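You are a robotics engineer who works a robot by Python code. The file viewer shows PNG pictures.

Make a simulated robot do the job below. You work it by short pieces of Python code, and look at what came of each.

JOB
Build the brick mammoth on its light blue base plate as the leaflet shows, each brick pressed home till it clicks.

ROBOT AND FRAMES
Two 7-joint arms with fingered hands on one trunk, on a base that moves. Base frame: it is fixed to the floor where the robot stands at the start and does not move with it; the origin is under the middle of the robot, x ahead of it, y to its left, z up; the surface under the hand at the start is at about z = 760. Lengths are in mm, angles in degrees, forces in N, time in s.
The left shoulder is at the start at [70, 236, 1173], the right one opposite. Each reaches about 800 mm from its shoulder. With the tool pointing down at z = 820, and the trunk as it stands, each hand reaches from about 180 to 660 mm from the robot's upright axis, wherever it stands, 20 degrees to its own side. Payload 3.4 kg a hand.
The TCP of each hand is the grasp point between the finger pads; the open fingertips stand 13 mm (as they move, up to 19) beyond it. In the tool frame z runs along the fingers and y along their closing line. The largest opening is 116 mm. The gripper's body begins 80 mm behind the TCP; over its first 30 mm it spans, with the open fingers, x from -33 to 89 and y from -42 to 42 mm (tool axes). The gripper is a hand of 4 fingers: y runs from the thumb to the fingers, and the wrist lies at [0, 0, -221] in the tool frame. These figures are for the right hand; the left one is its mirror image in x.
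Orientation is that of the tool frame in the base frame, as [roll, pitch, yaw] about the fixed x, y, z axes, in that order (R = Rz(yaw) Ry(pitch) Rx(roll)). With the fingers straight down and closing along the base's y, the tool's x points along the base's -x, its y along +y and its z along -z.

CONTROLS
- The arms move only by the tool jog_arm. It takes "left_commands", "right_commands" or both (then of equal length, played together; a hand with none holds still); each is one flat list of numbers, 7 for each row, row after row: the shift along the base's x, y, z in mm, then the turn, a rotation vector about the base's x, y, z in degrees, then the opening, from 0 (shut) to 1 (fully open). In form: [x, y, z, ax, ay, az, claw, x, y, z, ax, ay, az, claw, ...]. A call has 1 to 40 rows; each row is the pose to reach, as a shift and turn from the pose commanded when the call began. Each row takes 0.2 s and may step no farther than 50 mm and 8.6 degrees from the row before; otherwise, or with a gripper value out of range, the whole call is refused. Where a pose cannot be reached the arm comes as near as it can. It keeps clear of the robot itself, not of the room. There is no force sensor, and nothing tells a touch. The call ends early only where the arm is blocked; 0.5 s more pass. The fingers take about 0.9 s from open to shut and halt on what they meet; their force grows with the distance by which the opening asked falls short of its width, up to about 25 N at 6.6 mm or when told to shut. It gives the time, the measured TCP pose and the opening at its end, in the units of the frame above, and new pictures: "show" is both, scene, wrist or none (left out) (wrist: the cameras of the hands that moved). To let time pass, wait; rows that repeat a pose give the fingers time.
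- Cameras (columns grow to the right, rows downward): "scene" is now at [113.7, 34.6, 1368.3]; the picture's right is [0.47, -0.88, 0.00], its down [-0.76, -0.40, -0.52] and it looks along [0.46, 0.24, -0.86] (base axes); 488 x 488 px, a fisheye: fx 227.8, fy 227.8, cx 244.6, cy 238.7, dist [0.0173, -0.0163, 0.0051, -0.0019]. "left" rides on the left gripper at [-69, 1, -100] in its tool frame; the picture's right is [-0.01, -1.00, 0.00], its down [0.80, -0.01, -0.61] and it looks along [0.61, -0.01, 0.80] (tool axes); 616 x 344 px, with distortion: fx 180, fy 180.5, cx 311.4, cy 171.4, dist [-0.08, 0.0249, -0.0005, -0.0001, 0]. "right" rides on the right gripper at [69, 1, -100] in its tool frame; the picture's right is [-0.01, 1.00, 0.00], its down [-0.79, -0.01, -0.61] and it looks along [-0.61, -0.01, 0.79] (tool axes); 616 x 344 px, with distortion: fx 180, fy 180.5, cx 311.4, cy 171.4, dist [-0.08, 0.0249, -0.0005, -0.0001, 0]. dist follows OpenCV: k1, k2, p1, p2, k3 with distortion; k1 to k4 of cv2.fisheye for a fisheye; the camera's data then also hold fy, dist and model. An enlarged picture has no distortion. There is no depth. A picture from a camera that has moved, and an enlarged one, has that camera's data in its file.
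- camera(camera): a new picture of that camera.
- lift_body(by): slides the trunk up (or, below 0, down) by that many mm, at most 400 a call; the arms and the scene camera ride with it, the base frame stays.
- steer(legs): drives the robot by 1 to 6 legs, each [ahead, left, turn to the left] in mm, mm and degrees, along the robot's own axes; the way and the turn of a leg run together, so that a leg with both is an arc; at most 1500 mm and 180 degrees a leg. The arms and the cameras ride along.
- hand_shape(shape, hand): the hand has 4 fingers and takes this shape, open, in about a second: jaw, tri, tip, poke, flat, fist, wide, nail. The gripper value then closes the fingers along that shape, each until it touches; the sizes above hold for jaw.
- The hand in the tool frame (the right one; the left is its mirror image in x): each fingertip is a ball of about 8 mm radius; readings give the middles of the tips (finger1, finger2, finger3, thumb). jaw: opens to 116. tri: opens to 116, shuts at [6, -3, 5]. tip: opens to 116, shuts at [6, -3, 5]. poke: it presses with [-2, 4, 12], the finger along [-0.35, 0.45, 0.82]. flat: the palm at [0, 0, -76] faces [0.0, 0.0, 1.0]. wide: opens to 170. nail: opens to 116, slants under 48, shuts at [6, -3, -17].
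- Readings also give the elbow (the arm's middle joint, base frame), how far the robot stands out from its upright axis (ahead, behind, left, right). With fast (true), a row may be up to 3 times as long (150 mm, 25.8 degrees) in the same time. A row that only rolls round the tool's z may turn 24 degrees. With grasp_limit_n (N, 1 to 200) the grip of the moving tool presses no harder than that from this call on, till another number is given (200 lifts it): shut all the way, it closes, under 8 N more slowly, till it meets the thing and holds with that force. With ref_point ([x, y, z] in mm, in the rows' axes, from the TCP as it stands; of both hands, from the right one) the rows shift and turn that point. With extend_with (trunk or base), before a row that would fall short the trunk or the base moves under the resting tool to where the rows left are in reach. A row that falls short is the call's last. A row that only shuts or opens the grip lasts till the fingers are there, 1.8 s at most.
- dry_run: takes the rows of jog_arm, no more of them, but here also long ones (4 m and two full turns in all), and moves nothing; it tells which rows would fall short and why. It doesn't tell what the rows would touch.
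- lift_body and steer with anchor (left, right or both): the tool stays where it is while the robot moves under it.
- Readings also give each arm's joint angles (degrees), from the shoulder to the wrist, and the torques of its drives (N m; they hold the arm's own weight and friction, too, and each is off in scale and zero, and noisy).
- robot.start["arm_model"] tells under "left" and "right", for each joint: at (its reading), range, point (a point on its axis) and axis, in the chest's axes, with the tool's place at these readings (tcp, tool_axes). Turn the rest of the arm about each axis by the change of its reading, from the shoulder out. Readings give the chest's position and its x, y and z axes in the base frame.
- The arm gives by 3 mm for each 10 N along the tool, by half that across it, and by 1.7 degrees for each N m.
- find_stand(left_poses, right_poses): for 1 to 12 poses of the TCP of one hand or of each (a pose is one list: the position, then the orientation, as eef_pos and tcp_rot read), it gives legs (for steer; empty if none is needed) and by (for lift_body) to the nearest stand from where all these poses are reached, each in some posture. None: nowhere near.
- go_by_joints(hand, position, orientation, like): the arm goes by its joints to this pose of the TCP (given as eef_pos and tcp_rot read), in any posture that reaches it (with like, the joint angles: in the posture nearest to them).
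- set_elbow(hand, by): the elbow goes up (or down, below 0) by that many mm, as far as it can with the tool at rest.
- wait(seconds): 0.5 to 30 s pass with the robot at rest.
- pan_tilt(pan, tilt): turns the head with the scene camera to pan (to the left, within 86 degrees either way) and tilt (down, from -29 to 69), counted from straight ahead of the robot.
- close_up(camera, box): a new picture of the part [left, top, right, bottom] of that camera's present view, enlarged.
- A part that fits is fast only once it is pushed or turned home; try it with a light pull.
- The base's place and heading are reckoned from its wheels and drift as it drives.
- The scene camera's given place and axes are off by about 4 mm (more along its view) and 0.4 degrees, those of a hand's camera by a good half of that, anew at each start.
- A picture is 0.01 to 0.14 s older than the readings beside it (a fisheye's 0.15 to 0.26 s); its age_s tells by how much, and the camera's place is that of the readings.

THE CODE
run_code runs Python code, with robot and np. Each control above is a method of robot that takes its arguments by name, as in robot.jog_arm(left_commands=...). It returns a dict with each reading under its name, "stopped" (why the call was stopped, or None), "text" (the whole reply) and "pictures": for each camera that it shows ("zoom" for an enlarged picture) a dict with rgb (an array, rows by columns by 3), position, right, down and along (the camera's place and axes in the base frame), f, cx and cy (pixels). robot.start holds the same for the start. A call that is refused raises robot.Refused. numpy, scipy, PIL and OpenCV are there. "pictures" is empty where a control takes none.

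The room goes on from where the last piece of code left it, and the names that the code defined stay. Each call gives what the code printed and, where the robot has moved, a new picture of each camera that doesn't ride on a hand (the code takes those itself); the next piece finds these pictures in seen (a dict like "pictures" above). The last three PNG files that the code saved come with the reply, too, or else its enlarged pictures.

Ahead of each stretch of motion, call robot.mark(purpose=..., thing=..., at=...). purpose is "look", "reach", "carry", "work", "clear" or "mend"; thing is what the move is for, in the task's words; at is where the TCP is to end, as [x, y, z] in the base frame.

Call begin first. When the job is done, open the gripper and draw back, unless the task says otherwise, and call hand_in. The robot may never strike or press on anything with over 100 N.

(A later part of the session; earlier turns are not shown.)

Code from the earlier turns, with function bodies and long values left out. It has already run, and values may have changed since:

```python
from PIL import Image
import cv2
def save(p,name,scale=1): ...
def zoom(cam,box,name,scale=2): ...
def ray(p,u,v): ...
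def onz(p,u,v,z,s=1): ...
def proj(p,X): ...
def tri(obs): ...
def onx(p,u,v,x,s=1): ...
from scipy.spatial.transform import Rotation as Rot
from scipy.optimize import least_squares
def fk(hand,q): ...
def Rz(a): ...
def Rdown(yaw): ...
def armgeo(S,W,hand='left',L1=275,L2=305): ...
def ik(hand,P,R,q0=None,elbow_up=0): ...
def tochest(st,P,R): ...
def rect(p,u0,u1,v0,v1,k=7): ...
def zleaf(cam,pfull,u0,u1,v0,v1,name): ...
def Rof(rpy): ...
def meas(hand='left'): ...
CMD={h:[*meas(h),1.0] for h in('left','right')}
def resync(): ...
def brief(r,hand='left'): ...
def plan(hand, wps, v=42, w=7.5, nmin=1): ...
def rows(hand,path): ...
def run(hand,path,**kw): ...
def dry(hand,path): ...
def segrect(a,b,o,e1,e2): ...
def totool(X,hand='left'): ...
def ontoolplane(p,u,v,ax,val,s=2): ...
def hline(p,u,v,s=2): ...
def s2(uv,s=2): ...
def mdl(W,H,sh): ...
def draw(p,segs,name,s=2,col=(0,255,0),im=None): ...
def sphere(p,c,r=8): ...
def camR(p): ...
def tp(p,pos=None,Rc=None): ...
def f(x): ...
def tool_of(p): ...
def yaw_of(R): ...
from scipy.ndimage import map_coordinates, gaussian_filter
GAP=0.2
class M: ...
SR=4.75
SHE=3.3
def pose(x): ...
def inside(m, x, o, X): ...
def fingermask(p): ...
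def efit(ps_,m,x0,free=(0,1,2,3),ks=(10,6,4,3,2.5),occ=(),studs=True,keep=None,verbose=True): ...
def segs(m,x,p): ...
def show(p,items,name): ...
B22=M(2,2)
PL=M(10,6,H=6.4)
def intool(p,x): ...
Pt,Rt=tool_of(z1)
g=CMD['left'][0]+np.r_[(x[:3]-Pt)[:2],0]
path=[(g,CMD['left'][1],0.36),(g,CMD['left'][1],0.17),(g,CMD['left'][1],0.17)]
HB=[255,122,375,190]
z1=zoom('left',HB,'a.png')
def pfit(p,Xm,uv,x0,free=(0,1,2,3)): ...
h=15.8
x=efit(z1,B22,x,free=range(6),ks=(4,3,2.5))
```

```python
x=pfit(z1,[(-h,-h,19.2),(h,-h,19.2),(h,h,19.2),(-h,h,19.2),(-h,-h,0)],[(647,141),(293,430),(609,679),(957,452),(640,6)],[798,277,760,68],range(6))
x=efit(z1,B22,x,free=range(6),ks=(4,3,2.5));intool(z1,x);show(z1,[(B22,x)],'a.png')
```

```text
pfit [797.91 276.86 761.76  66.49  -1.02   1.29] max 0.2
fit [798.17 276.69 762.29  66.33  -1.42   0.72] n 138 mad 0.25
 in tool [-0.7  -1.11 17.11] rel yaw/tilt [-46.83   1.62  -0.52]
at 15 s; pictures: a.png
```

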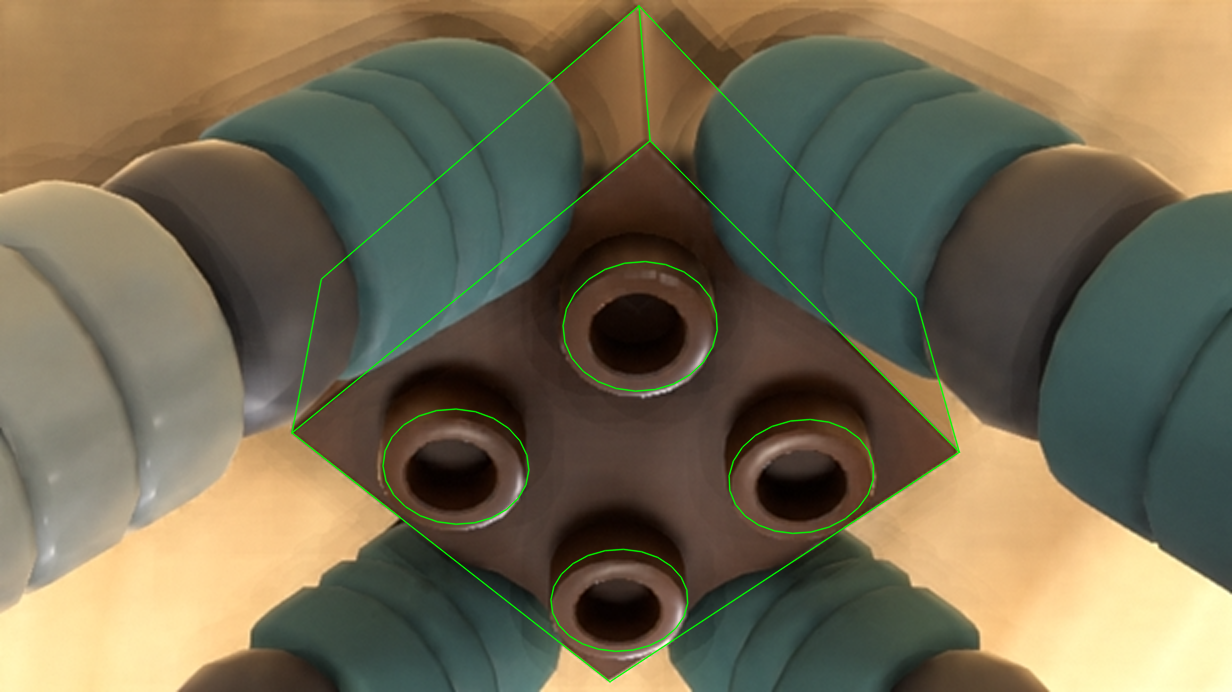

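```python
xh=pfit(z1,[(-h,-h,19.2),(h,-h,19.2),(h,h,19.2),(-h,h,19.2),(-h,-h,0)],[(647,141),(293,430),(609,679),(957,452),(640,6)],[798,277,760,68],range(6))
held=intool(z1,xh)
robot.mark(purpose='carry',thing='brown 2x2 brick (hind leg)',at=[750,68,784])
g=CMD['left'][0]
path=plan('left',[(g+[-2,-4,28],None,None),([775,180,835],Rdown(126),None),([752,78,822],Rdown(138.6),None),([750,68,800],None,None)],v=38)
r=run('left',path)
plf=robot.camera(camera='left')['pictures']['left']; save(plf,'l.png',2)
z1=zoom('left',HB,'a.png')
z2=zoom('left',[200,50,430,180],'b.png')
```

```text
pfit [797.91 276.86 761.76  66.49  -1.02   1.29] max 0.2
 in tool [-0.44 -1.28 17.65] rel yaw/tilt [-46.68   1.72   0.17]
t 17.3 stopped None pos [750.4, 66.8, 800.3] rot [179.9, -0.1, 138.6] w 22.9
 q [-63.9, 133.7, 26.8, 104.5, -79.6, 44.6, -57.6] elbow [661.5, 266.4, 1236.0] chest [225.4, 26.6, 1169.9] base [221.0, 29.3, -29.7]
 tq [10.15, 1.43, 3.31, -1.07, -0.02, -0.13, 0.04] tips [[-18.4, 12.1, 0.9], [19.0, 12.4, 1.8], [19.6, -12.8, 1.5], [-19.6, -16.5, 2.2]]
at 17 s; pictures: scene, l.png, a.png, b.png
```

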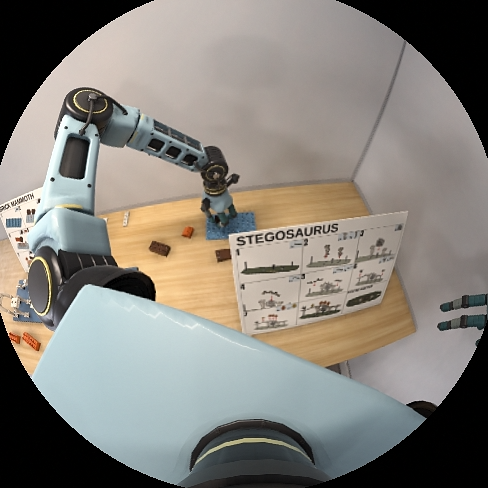

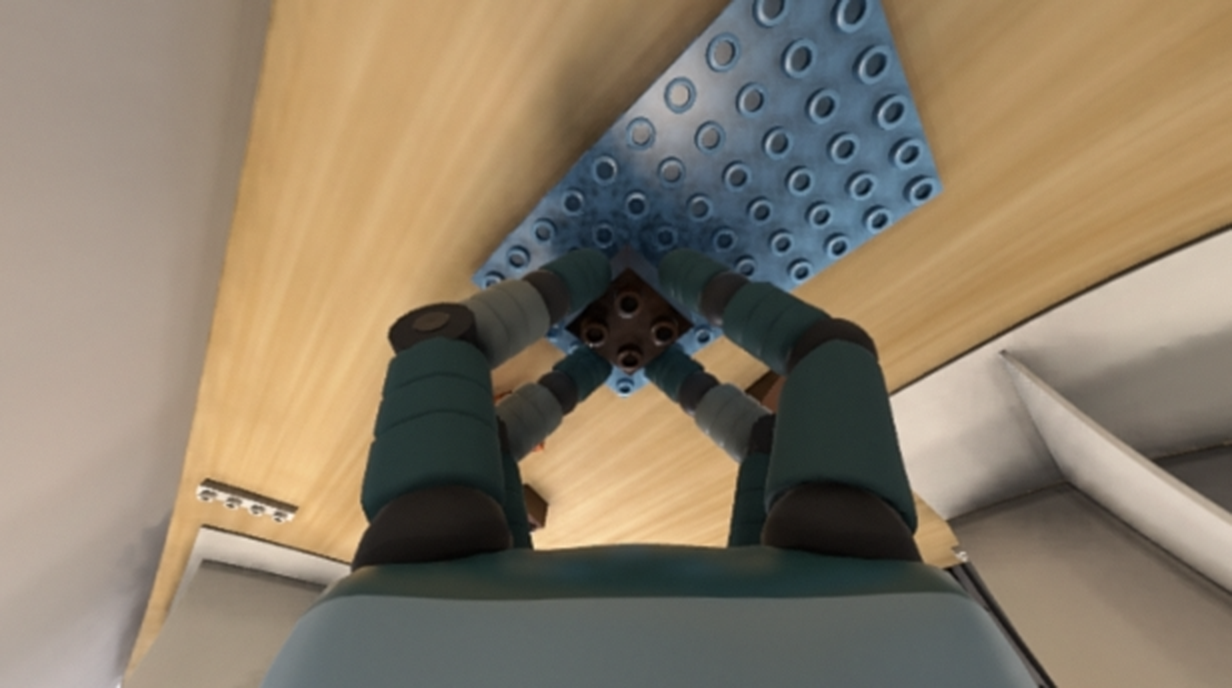

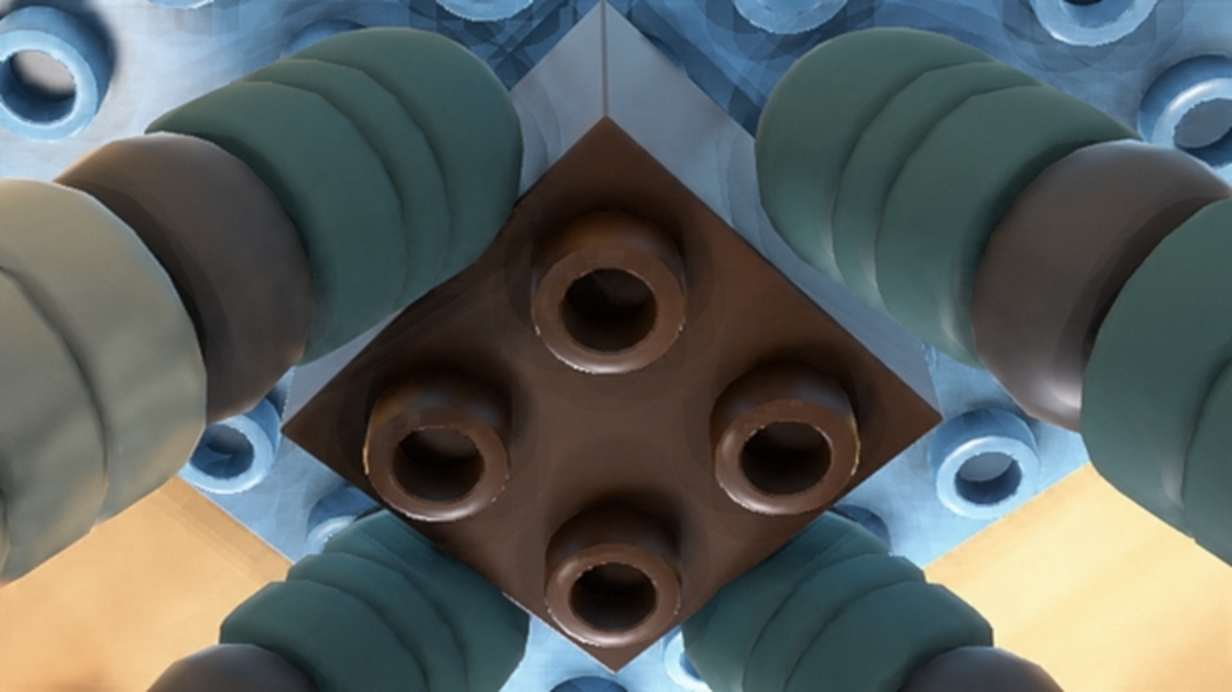

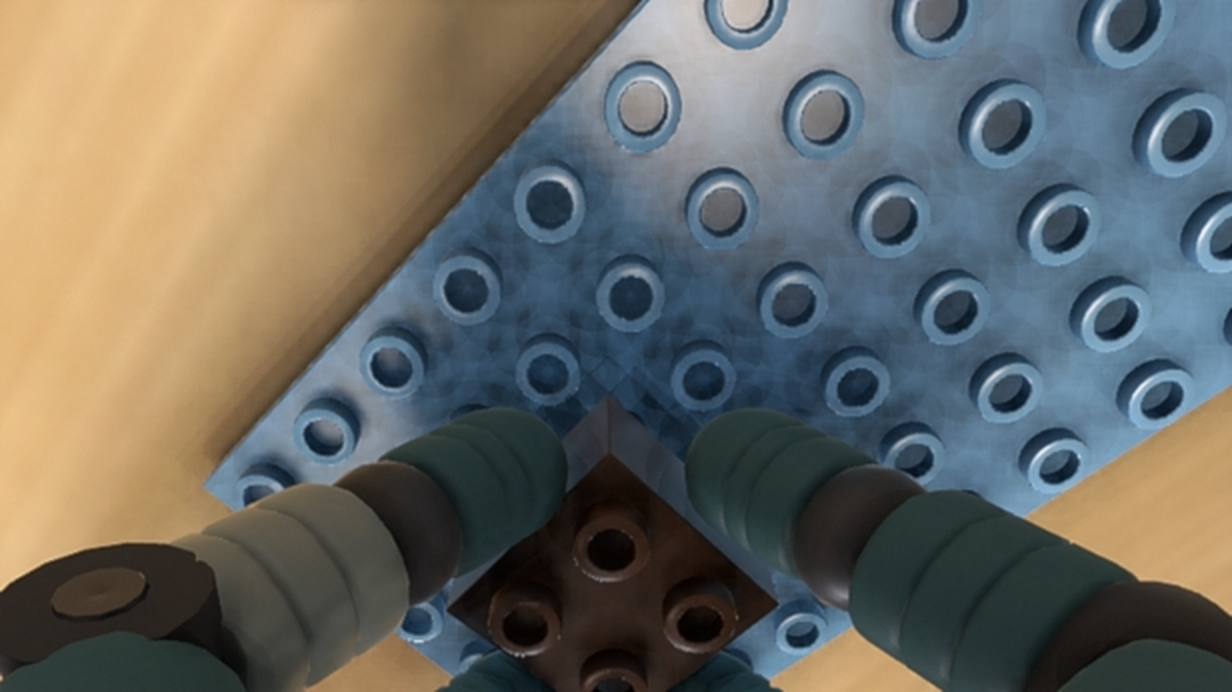

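```python
xh=pfit(z1,[(-h,-h,19.2),(h,-h,19.2),(h,h,19.2),(-h,h,19.2)],[(606,115),(282,429),(615,673),(943,418)],[748,65,782,92],range(6))
intool(z1,xh)
# stud hole outline points (stud at -8,-8 and 8,-8)
t,R=pose(xh);o=(z1['position']-t)@R
def onbrick(uv,z):
    uv=s2(uv);d=ray(z1,uv[:,0],uv[:,1])@R;return o+d*((z-o[2])/d[:,2:3])
for z in (22.8,23.2,23.6):
    print(z,onbrick([(564,309),(655,309),(609,268),(609,350),(531,305),(688,305),(609,374)],z)[:,:2].ravel())
def stud(c,r_): return (16*(c-5.5),16*(r_-3.5),6.4+4)
# rows: 1 = near, 6 = far ; plate x toward the head (-y), plate y toward +x
xp=pfit(z2,[stud(2,6),stud(3,6),stud(4,6),stud(5,6),stud(6,6),stud(5,5),stud(6,5),stud(7,5),stud(6,4),stud(8,4),stud(7,1),stud(8,1),stud(9,3),stud(9,2)],
 [(324,436),(391,367),(466,290),(548,204),(643,106),(630,297),(722,210),(824,116),(794,302),(1003,125),(1057,464),(1161,399),(1189,135),(1230,237)],[749,33,760,-88],range(6))
show(z2,[(PL,xp),(B22,xh)],'b.png')
```

```text
pfit [748.23  65.03 779.72  95.55   1.03  -0.8 ] max 0.1
 in tool [ 0.12 -0.36 19.03] rel yaw/tilt [-43.01  -1.32   0.4 ]
22.8 [ -5.79  -9.79  -9.72  -5.69  -9.81  -9.78  -5.59  -5.69  -4.57 -11.47 -11.35  -4.41  -4.31  -4.44]
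23.2 [ -5.96  -9.95  -9.88  -5.86  -9.96  -9.93  -5.77  -5.86  -4.74 -11.62 -11.5   -4.59  -4.49  -4.62]
23.6 [ -6.13 -10.1  -10.03  -6.03 -10.12 -10.09  -5.94  -6.03  -4.92 -11.77 -11.65  -4.76  -4.66  -4.79]
pfit [747.86  33.05 759.61 -88.26   0.47  -0.4 ] max 1.7
at 17 s; pictures: b.png
```

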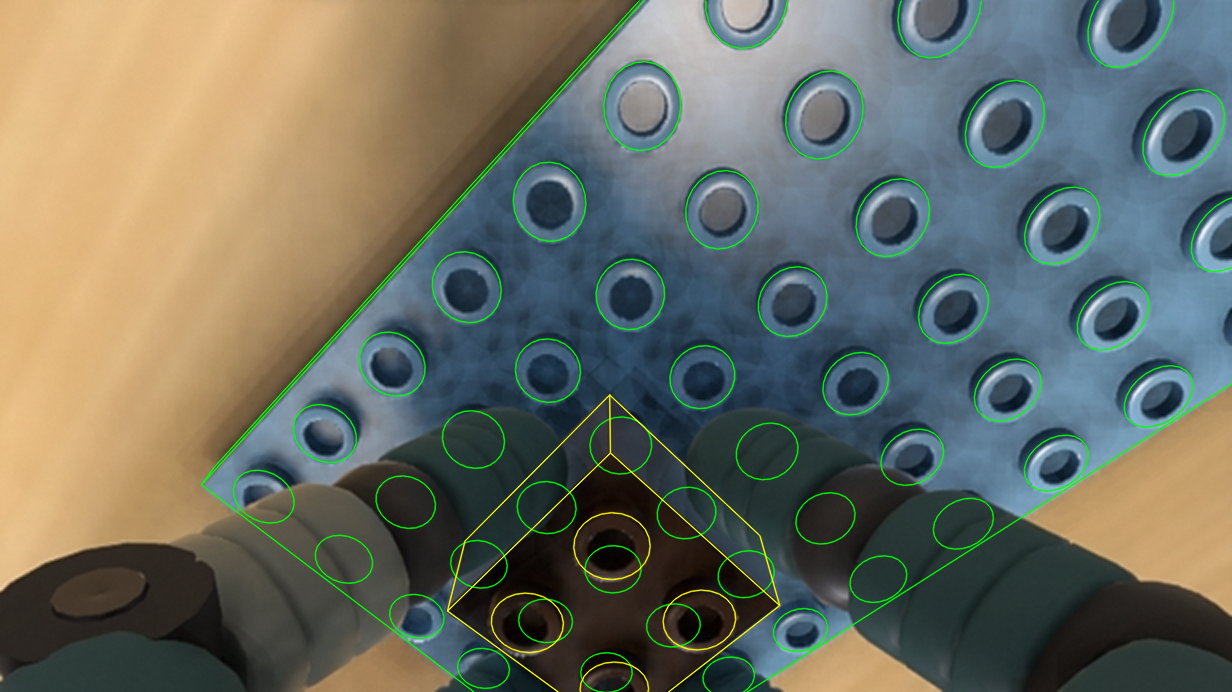

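```python
SH=4.35;SHE=3.8;SR=4.72;RI=2.88
def samples(s,o,step=1.0,studs=True):
    X=[];T=[]
    for a,b in s.edges(o):
        L=np.linalg.norm(b-a);n=max(2,int(L/step))
        for t in (np.arange(n)+.5)/n: X.append(a+(b-a)*t);T.append((b-a)/L)
    if studs:
        for c in s.studs:
            for t in np.radians(np.arange(0,360,24)):
                u=np.array([np.cos(t),np.sin(t),0]);X.append(c+u*RI+[0,0,SH]);T.append(np.array([-u[1],u[0],0]))
    return np.array(X),np.array(T)
M.samples=samples
def segs(m,x,p):
    t,R=pose(x);o=(np.array(p['position'])-t)@R;a=np.linspace(0,2*np.pi,25)
    return [np.array(e)@R.T+t for e in m.edges(o)]+[(c+np.stack([RI*np.cos(a),RI*np.sin(a),SH+0*a],1))@R.T+t for c in m.studs]
g=CMD['left']
r=run('left',[(g[0],g[1],0.0)])
z1=zoom('left',[255,118,375,190],'a.png')
z2=zoom('left',[200,50,430,180],'b.png')
```

```text
t 18.8 stopped None pos [751.8, 67.4, 800.1] rot [179.9, 0.0, 138.6] w 18.7
 q [-64.0, 133.5, 26.9, 104.3, -79.4, 44.5, -58.0] elbow [661.5, 266.4, 1236.0] chest [225.4, 26.5, 1169.9] base [221.0, 29.3, -29.7]
 tq [10.22, 1.41, 3.53, -1.02, -0.01, -0.16, -0.04] tips [[-19.3, 8.3, 0.7], [18.6, 7.0, 0.4], [19.0, -11.5, 2.0], [-19.2, -9.4, 1.8]]
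at 19 s; pictures: scene, a.png, b.png
```

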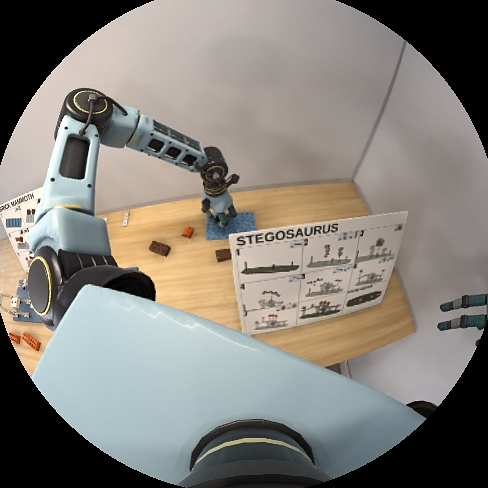

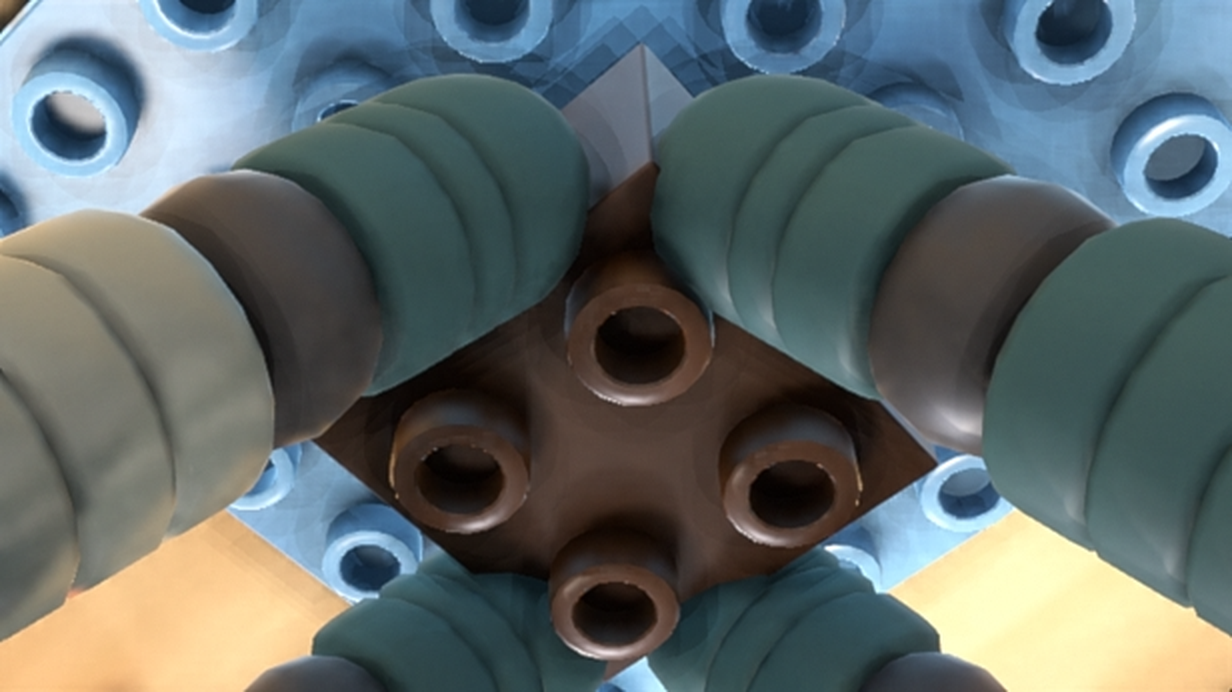

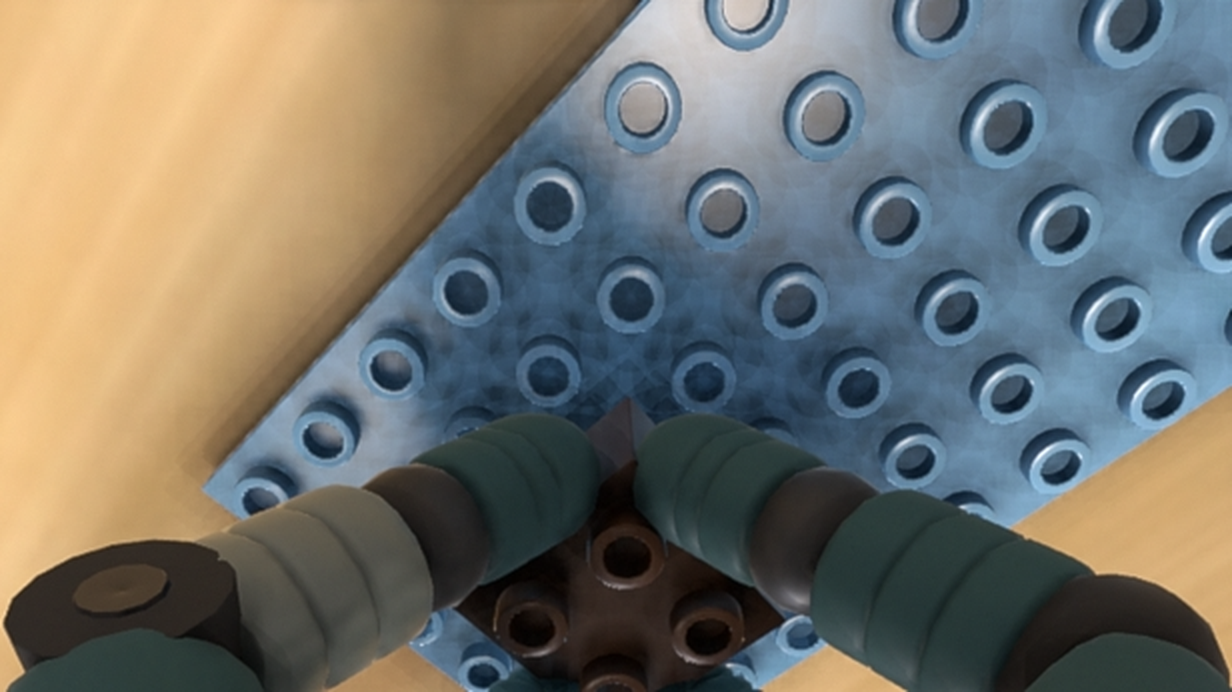

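```python
xh=pfit(z1,[(-8,-8,23.55),(8,-8,23.55),(8,8,23.55),(-8,8,23.55),(-h,-h,0),(-h,h,19.2),(-h,-h,19.2)],[(640,345),(458,478),(614,612),(791,493),(643,43),(936,464),(653,161)],[748,65,782,92],range(6))
intool(z1,xh)
xh2=efit(z1,B22,xh,free=range(6),ks=(3,2.5,2));intool(z1,xh2)
xp=efit([z1,z2],PL,xp,free=range(6),ks=(4,3,2.5,2),occ=[(B22,xh)],keep=lambda X:X[:,2]>7)
xp4=efit([z1,z2],PL,list(xp[:4]),ks=(4,3,2.5,2),occ=[(B22,xh)],keep=lambda X:X[:,2]>7)
show(z1,[(PL,xp),(B22,xh2)],'a.png');show(z2,[(PL,xp),(B22,xh2)],'b.png')
def rel(xa,xb):
    ta,Ra=pose(xa);tb,Rb=pose(xb);return (ta-tb)@Rb,Rot.from_matrix(Rb.T@Ra).as_euler('zyx',degrees=True)
print(rel(xh,xp),rel(xh2,xp),rel(xh2,xp4))
```

```text
pfit [748.63  63.66 780.75  90.46  -0.01  -0.43] max 1.7
 in tool [-0.48 -0.96 17.37] rel yaw/tilt [-48.08  -0.19  -0.34]
fit [748.86  63.37 781.26  90.57  -0.05  -0.29] n 141 mad 0.24
 in tool [-0.84 -1.03 16.86] rel yaw/tilt [-47.96  -0.07  -0.26]
fit [747.86  32.61 759.43 -88.21   0.19   0.1 ] n 521 mad 0.24
fit [747.83  32.61 759.42 -88.16   0.     0.  ] n 520 mad 0.25
(array([-31.05,   1.82,  21.26]), array([178.67,   0.33,  -0.17])) (array([-30.76,   2.03,  21.76]), array([178.78,   0.19,  -0.14])) (array([-30.71,   2.01,  21.84]), array([178.74,   0.29,   0.05]))
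at 19 s; pictures: a.png, b.png
```

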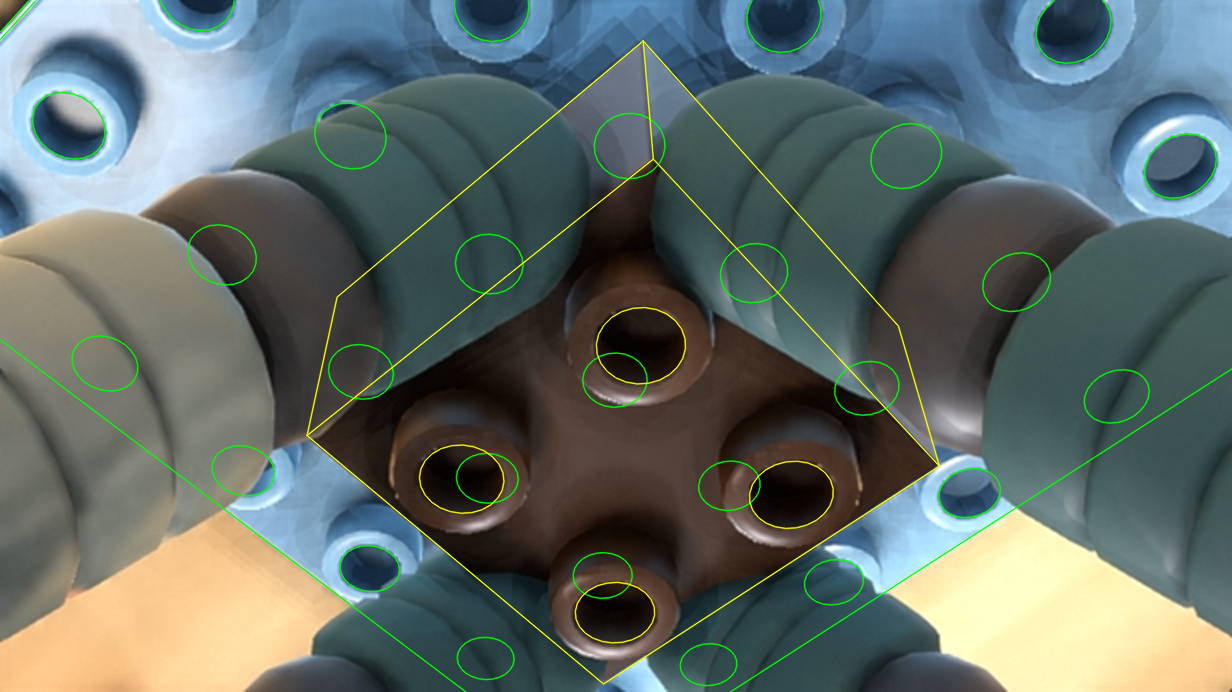

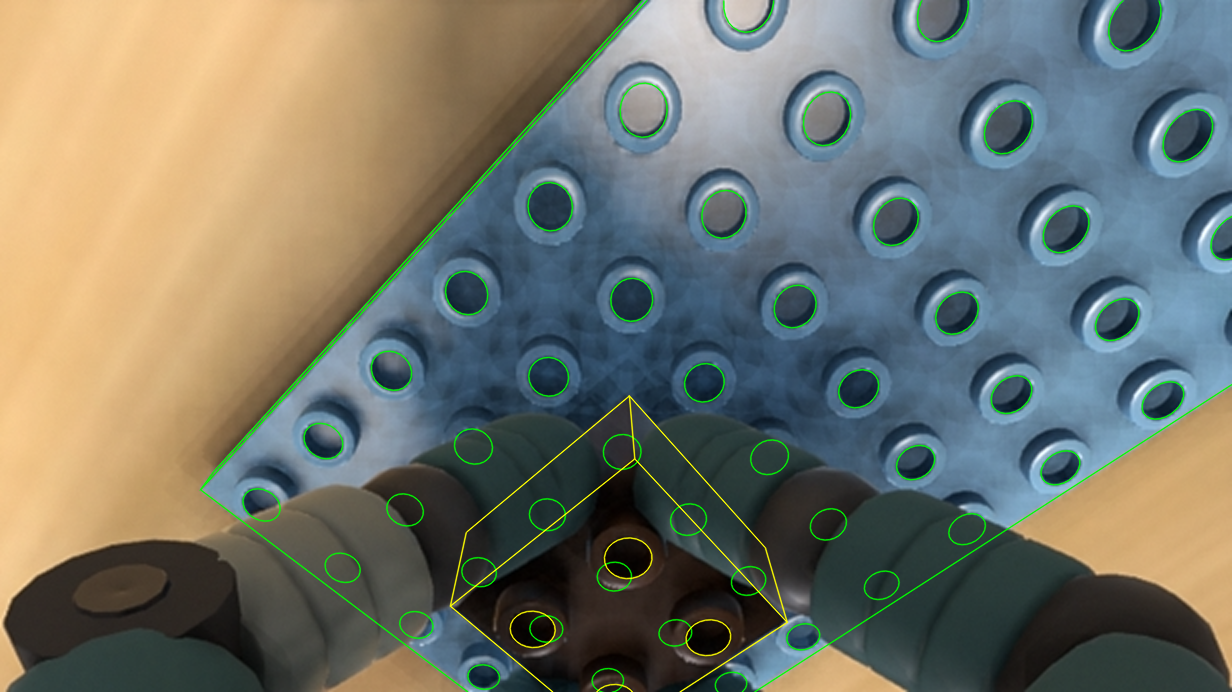

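```python
def align(xh,xp,tx,ty,tz,tyaw,tilt=False,gain=1.0,pic=None):
    # new commanded pose that puts the held part at (tx,ty,tz,tyaw) of the plate frame
    th,Rh=pose(xh);tpl,Rp=pose(xp)
    Rw=Rp@Rz(tyaw);tw=tpl+Rp@np.array([tx,ty,tz])
    dR=Rot.from_matrix(Rw@Rh.T).as_rotvec()
    if not tilt: dR=np.array([0,0,dR[2]])
    elif tilt is not True: dR[:2]*=tilt
    D=Rot.from_rotvec(dR).as_matrix()
    Pt,_=tool_of(pic if pic is not None else z1)
    newP=tw+D@(Pt-th)
    print('shift',newP-Pt,'turn',np.degrees(dR))
    return CMD['left'][0]+(newP-Pt)*gain,D@CMD['left'][1]
xm=(xh+xh2)/2
g,Rg=align(xm,xp4,-32,0,12.6,180)
r=run('left',[((g+CMD['left'][0])/2,Rg,0.),(g,Rg,0.)])
def look(xh_prev,zprev,m,box=[255,118,375,190]):
    z=zoom('left',box,'a.png')
    # carry the held part's pose along with the camera
    t,R=pose(xh_prev);Ra=camR(zprev);Rb=camR(z)
    t2=z['position']+Rb@Ra.T@(t-zprev['position']);R2=Rb@Ra.T@R
    yaw=yaw_of(R2);e=Rot.from_matrix(Rz(-yaw)@R2).as_euler('xyz',degrees=True)
    return z,np.r_[t2,yaw+e[2],e[0],e[1]]
z1,x0=look(xm,z1,B22)
z2=zoom('left',[200,50,430,180],'b.png')
xh=efit(z1,B22,x0,free=range(6),ks=(5,3,2.5,2));intool(z1,xh)
xp=efit([z1,z2],PL,xp4,free=range(6),ks=(10,6,4,3,2.5,2),occ=[(B22,xh)],keep=lambda X:X[:,2]>7)
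show(z1,[(PL,xp),(B22,xh)],'a.png');print(rel(xh,xp),rel(x0,xp))
```

```text
shift [-1.97  1.09 -8.98] turn [0.   0.   1.32]
t 19.8 stopped None pos [748.4, 67.0, 790.4] rot [180.0, -0.1, 139.7] w 18.7
 q [-65.2, 134.1, 26.5, 104.1, -80.1, 43.3, -56.2] elbow [661.5, 263.6, 1232.5] chest [225.4, 26.6, 1169.9] base [221.0, 29.3, -29.7]
 tq [10.26, 1.32, 2.84, -0.22, -0.12, -0.12, 0.01] tips [[-19.3, 8.3, 0.7], [18.6, 7.0, 0.4], [19.0, -11.5, 2.0], [-19.2, -9.4, 1.8]]
fit [745.76  65.36 774.07  91.54   0.05  -0.19] n 141 mad 0.24
 in tool [-0.87 -0.99 16.82] rel yaw/tilt [-48.04  -0.09  -0.18]
fit [746.97  33.45 760.78 -88.3    0.23   0.  ] n 472 mad 0.25
(array([-31.92,  -0.21,  13.29]), array([179.84,   0.19,  -0.29])) (array([-32.06,  -0.36,  13.02]), array([179.86,   0.3 ,  -0.23]))
at 20 s; pictures: scene, b.png, a.png
```

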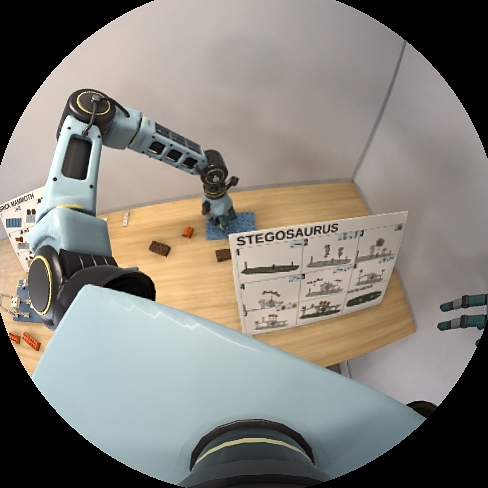

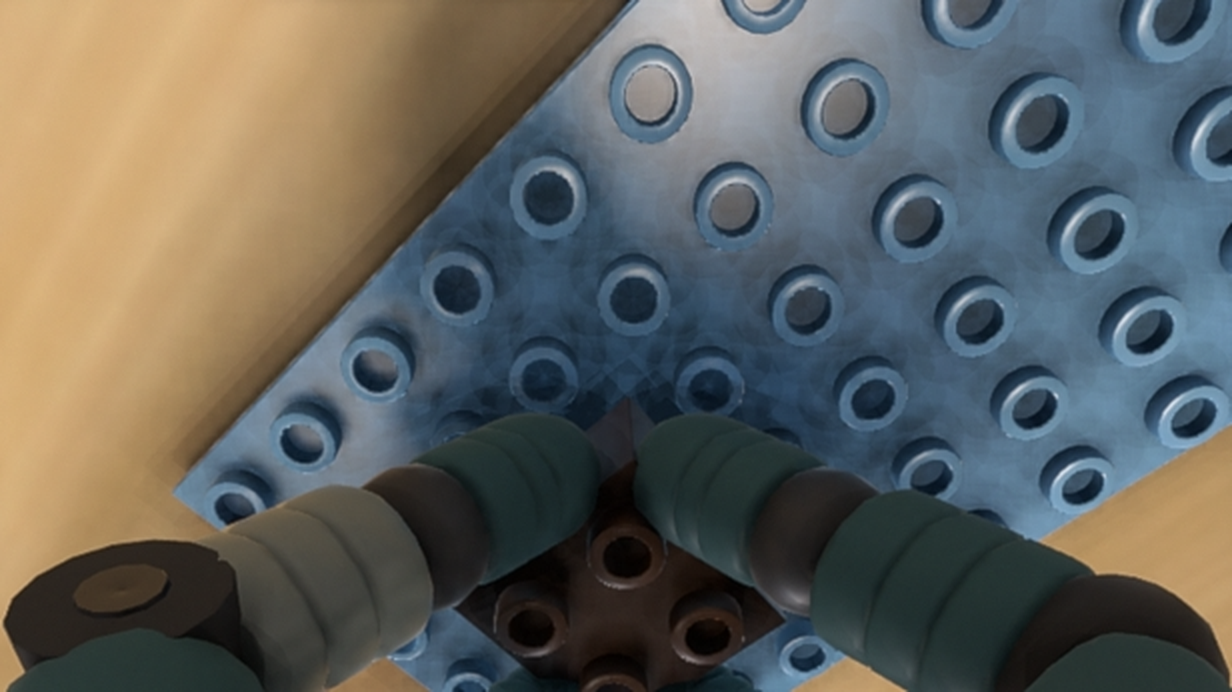

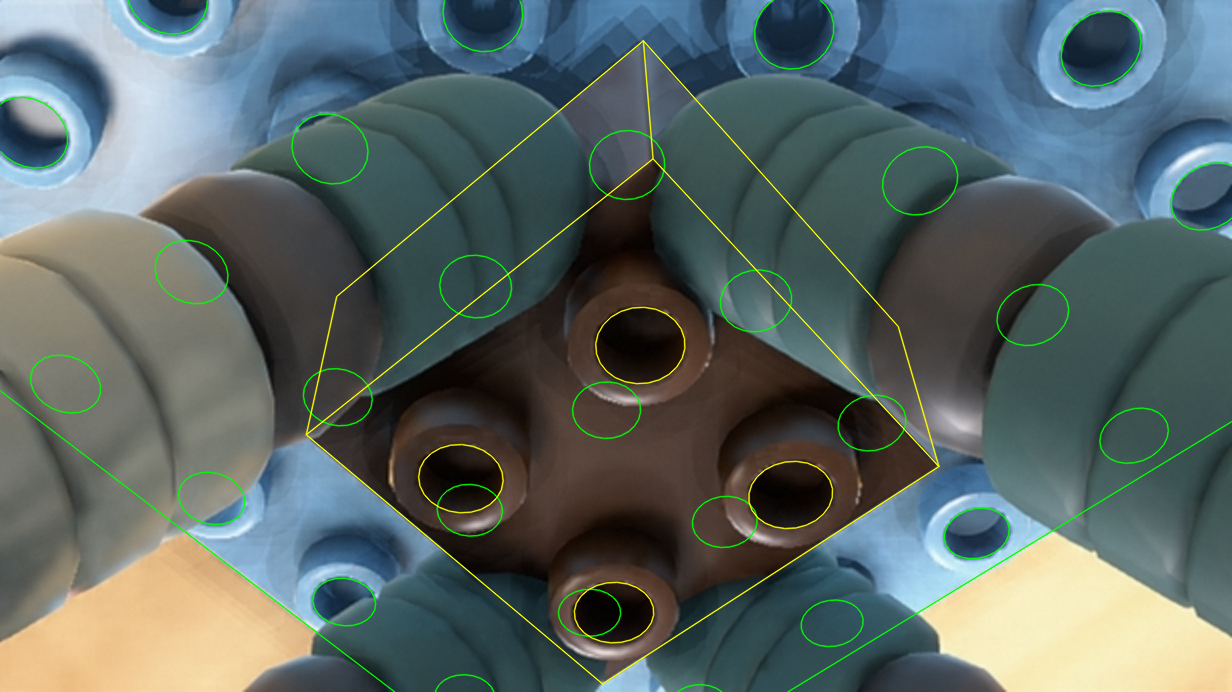

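```python
def check(m,xh_prev,xp_prev,box=[255,118,375,190],box2=[200,50,430,180],occ=(),ks=(8,5,3,2.5,2),kp=(14,8,5,3,2.5,2),free=range(6),keep=None):
    global z1,z2,xh,xp
    z1,x0=look(xh_prev,z1,m,box)
    z2=zoom('left',box2,'b.png')
    xh=efit(z1,m,x0,free=free,ks=ks,keep=keep);intool(z1,xh)
    oc=[(m,xh)]+[(mm,placed(xp_prev,q)) for mm,q in occ]
    xp=efit([z1,z2],PL,xp_prev,free=range(6),ks=kp,occ=oc,keep=lambda X:X[:,2]>7)
    show(z1,[(PL,xp),(m,xh)],'a.png');show(z2,[(PL,xp),(m,xh)],'b.png');print('REL',*rel(xh,xp))
def placed(xp,q):
    t,R=pose(xp);R2=R@Rz(q[3]);yaw=yaw_of(R2);e=Rot.from_matrix(Rz(-yaw)@R2).as_euler('xyz',degrees=True)
    return np.r_[t+R@np.array(q[:3],float),yaw+e[2],e[0],e[1]]
robot.mark(purpose='work',thing='brown 2x2 brick (hind leg)',at=[749,68,782])
g,Rg=align((xh+x0)/2,xp,-32,0,13.1,180)
r=run('left',[(g-[0,0,d],Rg,0.) for d in (3,6,9,11)])
print('cmd',CMD['left'][0])
check(B22,xh,xp)
```

```text
shift [ 0.28  0.02 -0.05] turn [0.   0.   0.15]
t 21.1 stopped None pos [749.9, 68.6, 783.7] rot [179.9, -0.1, 140.3] w 18.8
 q [-66.4, 135.6, 25.6, 102.9, -79.6, 41.2, -55.7] elbow [663.4, 258.1, 1230.0] chest [223.9, 27.2, 1172.5] base [221.0, 29.3, -29.7]
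 tq [7.19, 1.48, 1.09, 0.79, 0.18, -0.32, 0.12] tips [[-19.3, 8.3, 0.7], [18.6, 7.0, 0.4], [19.0, -11.5, 2.0], [-19.2, -9.4, 1.8]]
cmd [748.31  69.1  779.96]
fit [748.28  65.73 766.13  91.72  -0.4   -0.23] n 140 mad 0.25
 in tool [-0.94 -0.89 16.38] rel yaw/tilt [-48.53   0.07  -0.38]
fit [749.67  33.46 759.94 -88.24   0.17   0.08] n 436 mad 0.25
REL [-32.3   -0.38   6.14] [179.96   0.15   0.22]
at 21 s; pictures: scene, a.png, b.png
```

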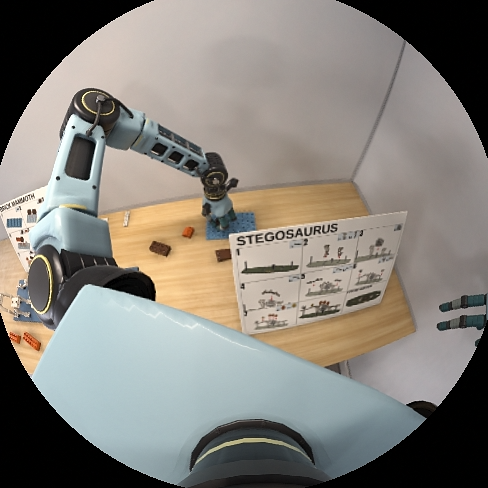

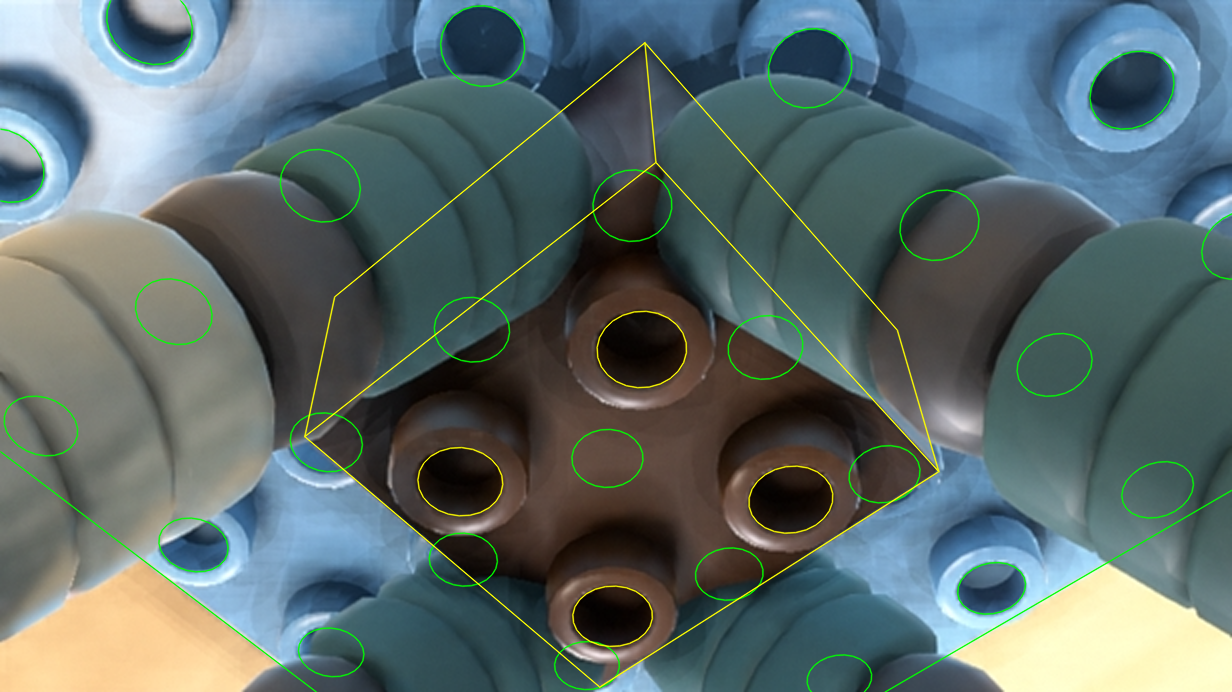

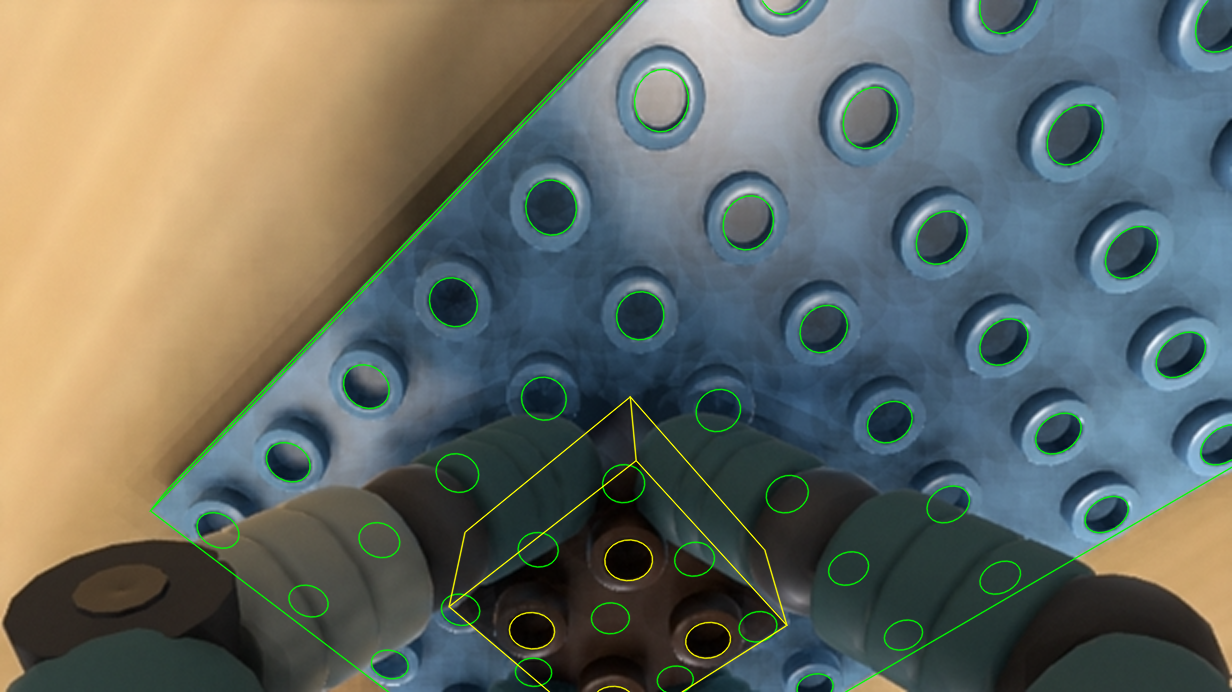

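```python
g=CMD['left'][0].copy();Rg=CMD['left'][1]
r=run('left',[(g-[0,0,d],Rg,0.) for d in (3.5,7)])
check(B22,xh,xp)
```

```text
t 22.0 stopped None pos [749.6, 68.5, 782.7] rot [179.7, 0.1, 140.2] w 19.8
 q [-65.3, 137.8, 23.2, 102.6, -77.2, 39.2, -56.5] elbow [664.5, 251.3, 1239.4] chest [222.1, 27.9, 1169.9] base [221.0, 29.3, -29.6]
 tq [1.64, 0.87, -1.3, 2.75, 0.48, -0.54, -0.01] tips [[-19.3, 8.3, 0.7], [18.2, 6.9, -0.7], [18.8, -10.2, 0.6], [-19.6, -10.4, 0.2]]
fit [745.64  64.72 765.09  91.8    0.01   0.  ] n 145 mad 0.24
 in tool [-1.04 -0.8  15.42] rel yaw/tilt [-48.33  -0.16   0.23]
fit [747.03  32.55 759.12 -88.3    0.22   0.01] n 423 mad 0.24
REL [-32.2   -0.41   5.96] [-179.9    -0.01   -0.23]
at 22 s; pictures: scene, a.png, b.png
```

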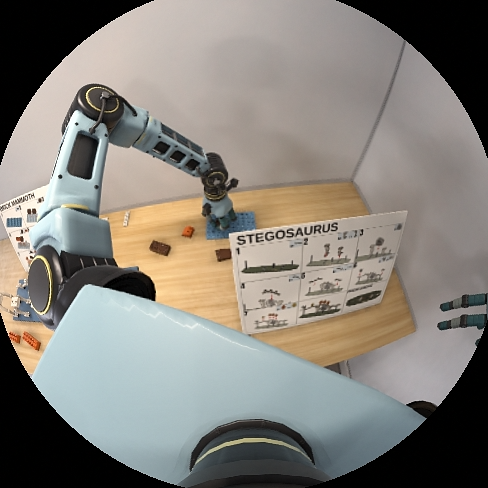

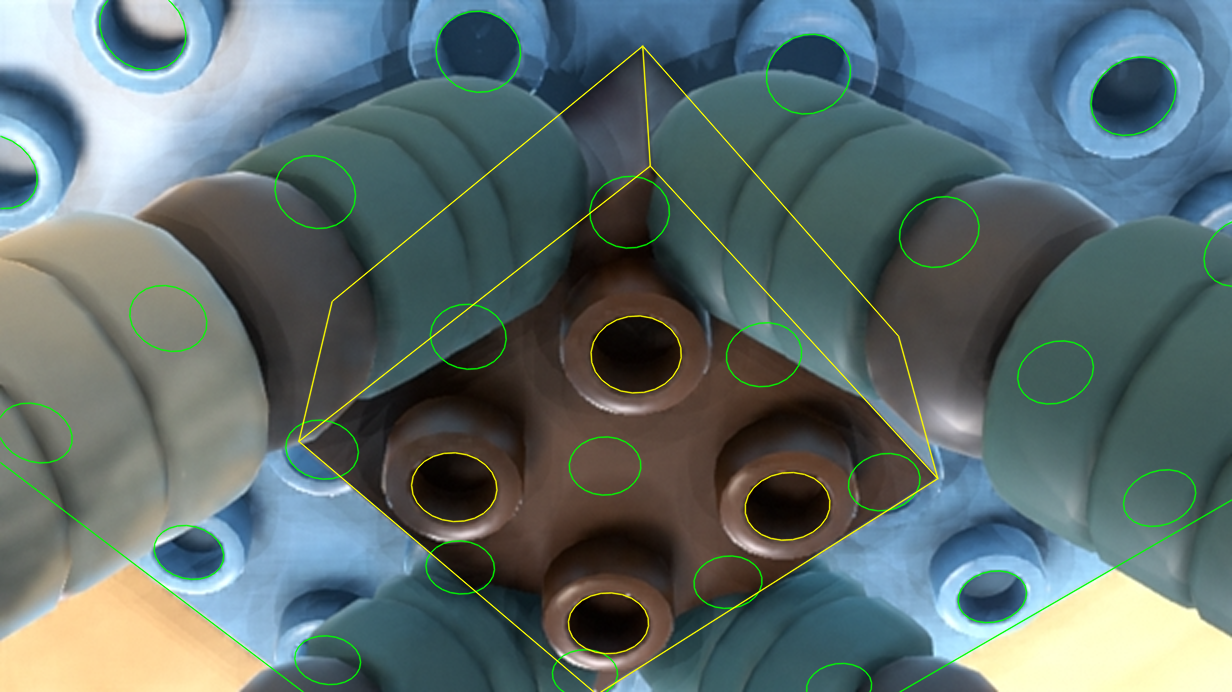

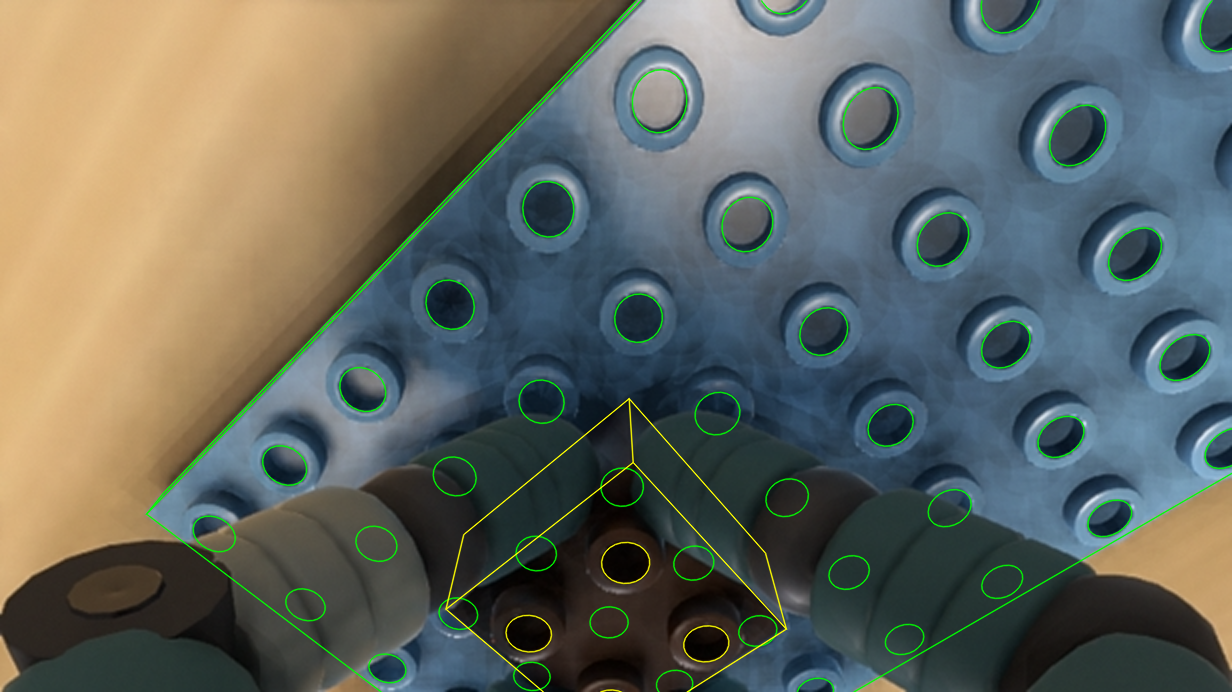

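```python
g=CMD['left'][0].copy();Rg=CMD['left'][1]
r=run('left',[(g+[0,0,d],Rg,0.) for d in (7,11,13.3)])
print(CMD['left'][0])
check(B22,xh,xp)
```

```text
t 23.0 stopped None pos [747.9, 68.1, 786.1] rot [180.0, -0.2, 140.3] w 19.9
 q [-64.0, 137.4, 22.8, 103.8, -77.1, 39.7, -56.3] elbow [665.6, 253.3, 1238.9] chest [223.8, 27.3, 1169.5] base [221.0, 29.2, -29.7]
 tq [11.08, 1.5, 3.31, -0.75, 0.06, -0.03, -0.02] tips [[-19.3, 8.3, 0.7], [18.2, 6.9, -0.7], [18.8, -10.2, 0.6], [-19.6, -10.4, 0.2]]
[748.31  69.1  786.26]
fit [745.33  65.31 769.22  91.99   0.25   0.08] n 142 mad 0.24
 in tool [-1.08 -0.87 16.24] rel yaw/tilt [-48.16   0.01   0.26]
fit [746.82  33.08 763.3  -88.07  -0.01  -0.22] n 433 mad 0.23
REL [-32.24  -0.4    6.05] [-179.94    0.14   -0.24]
at 23 s; pictures: scene, a.png, b.png
```

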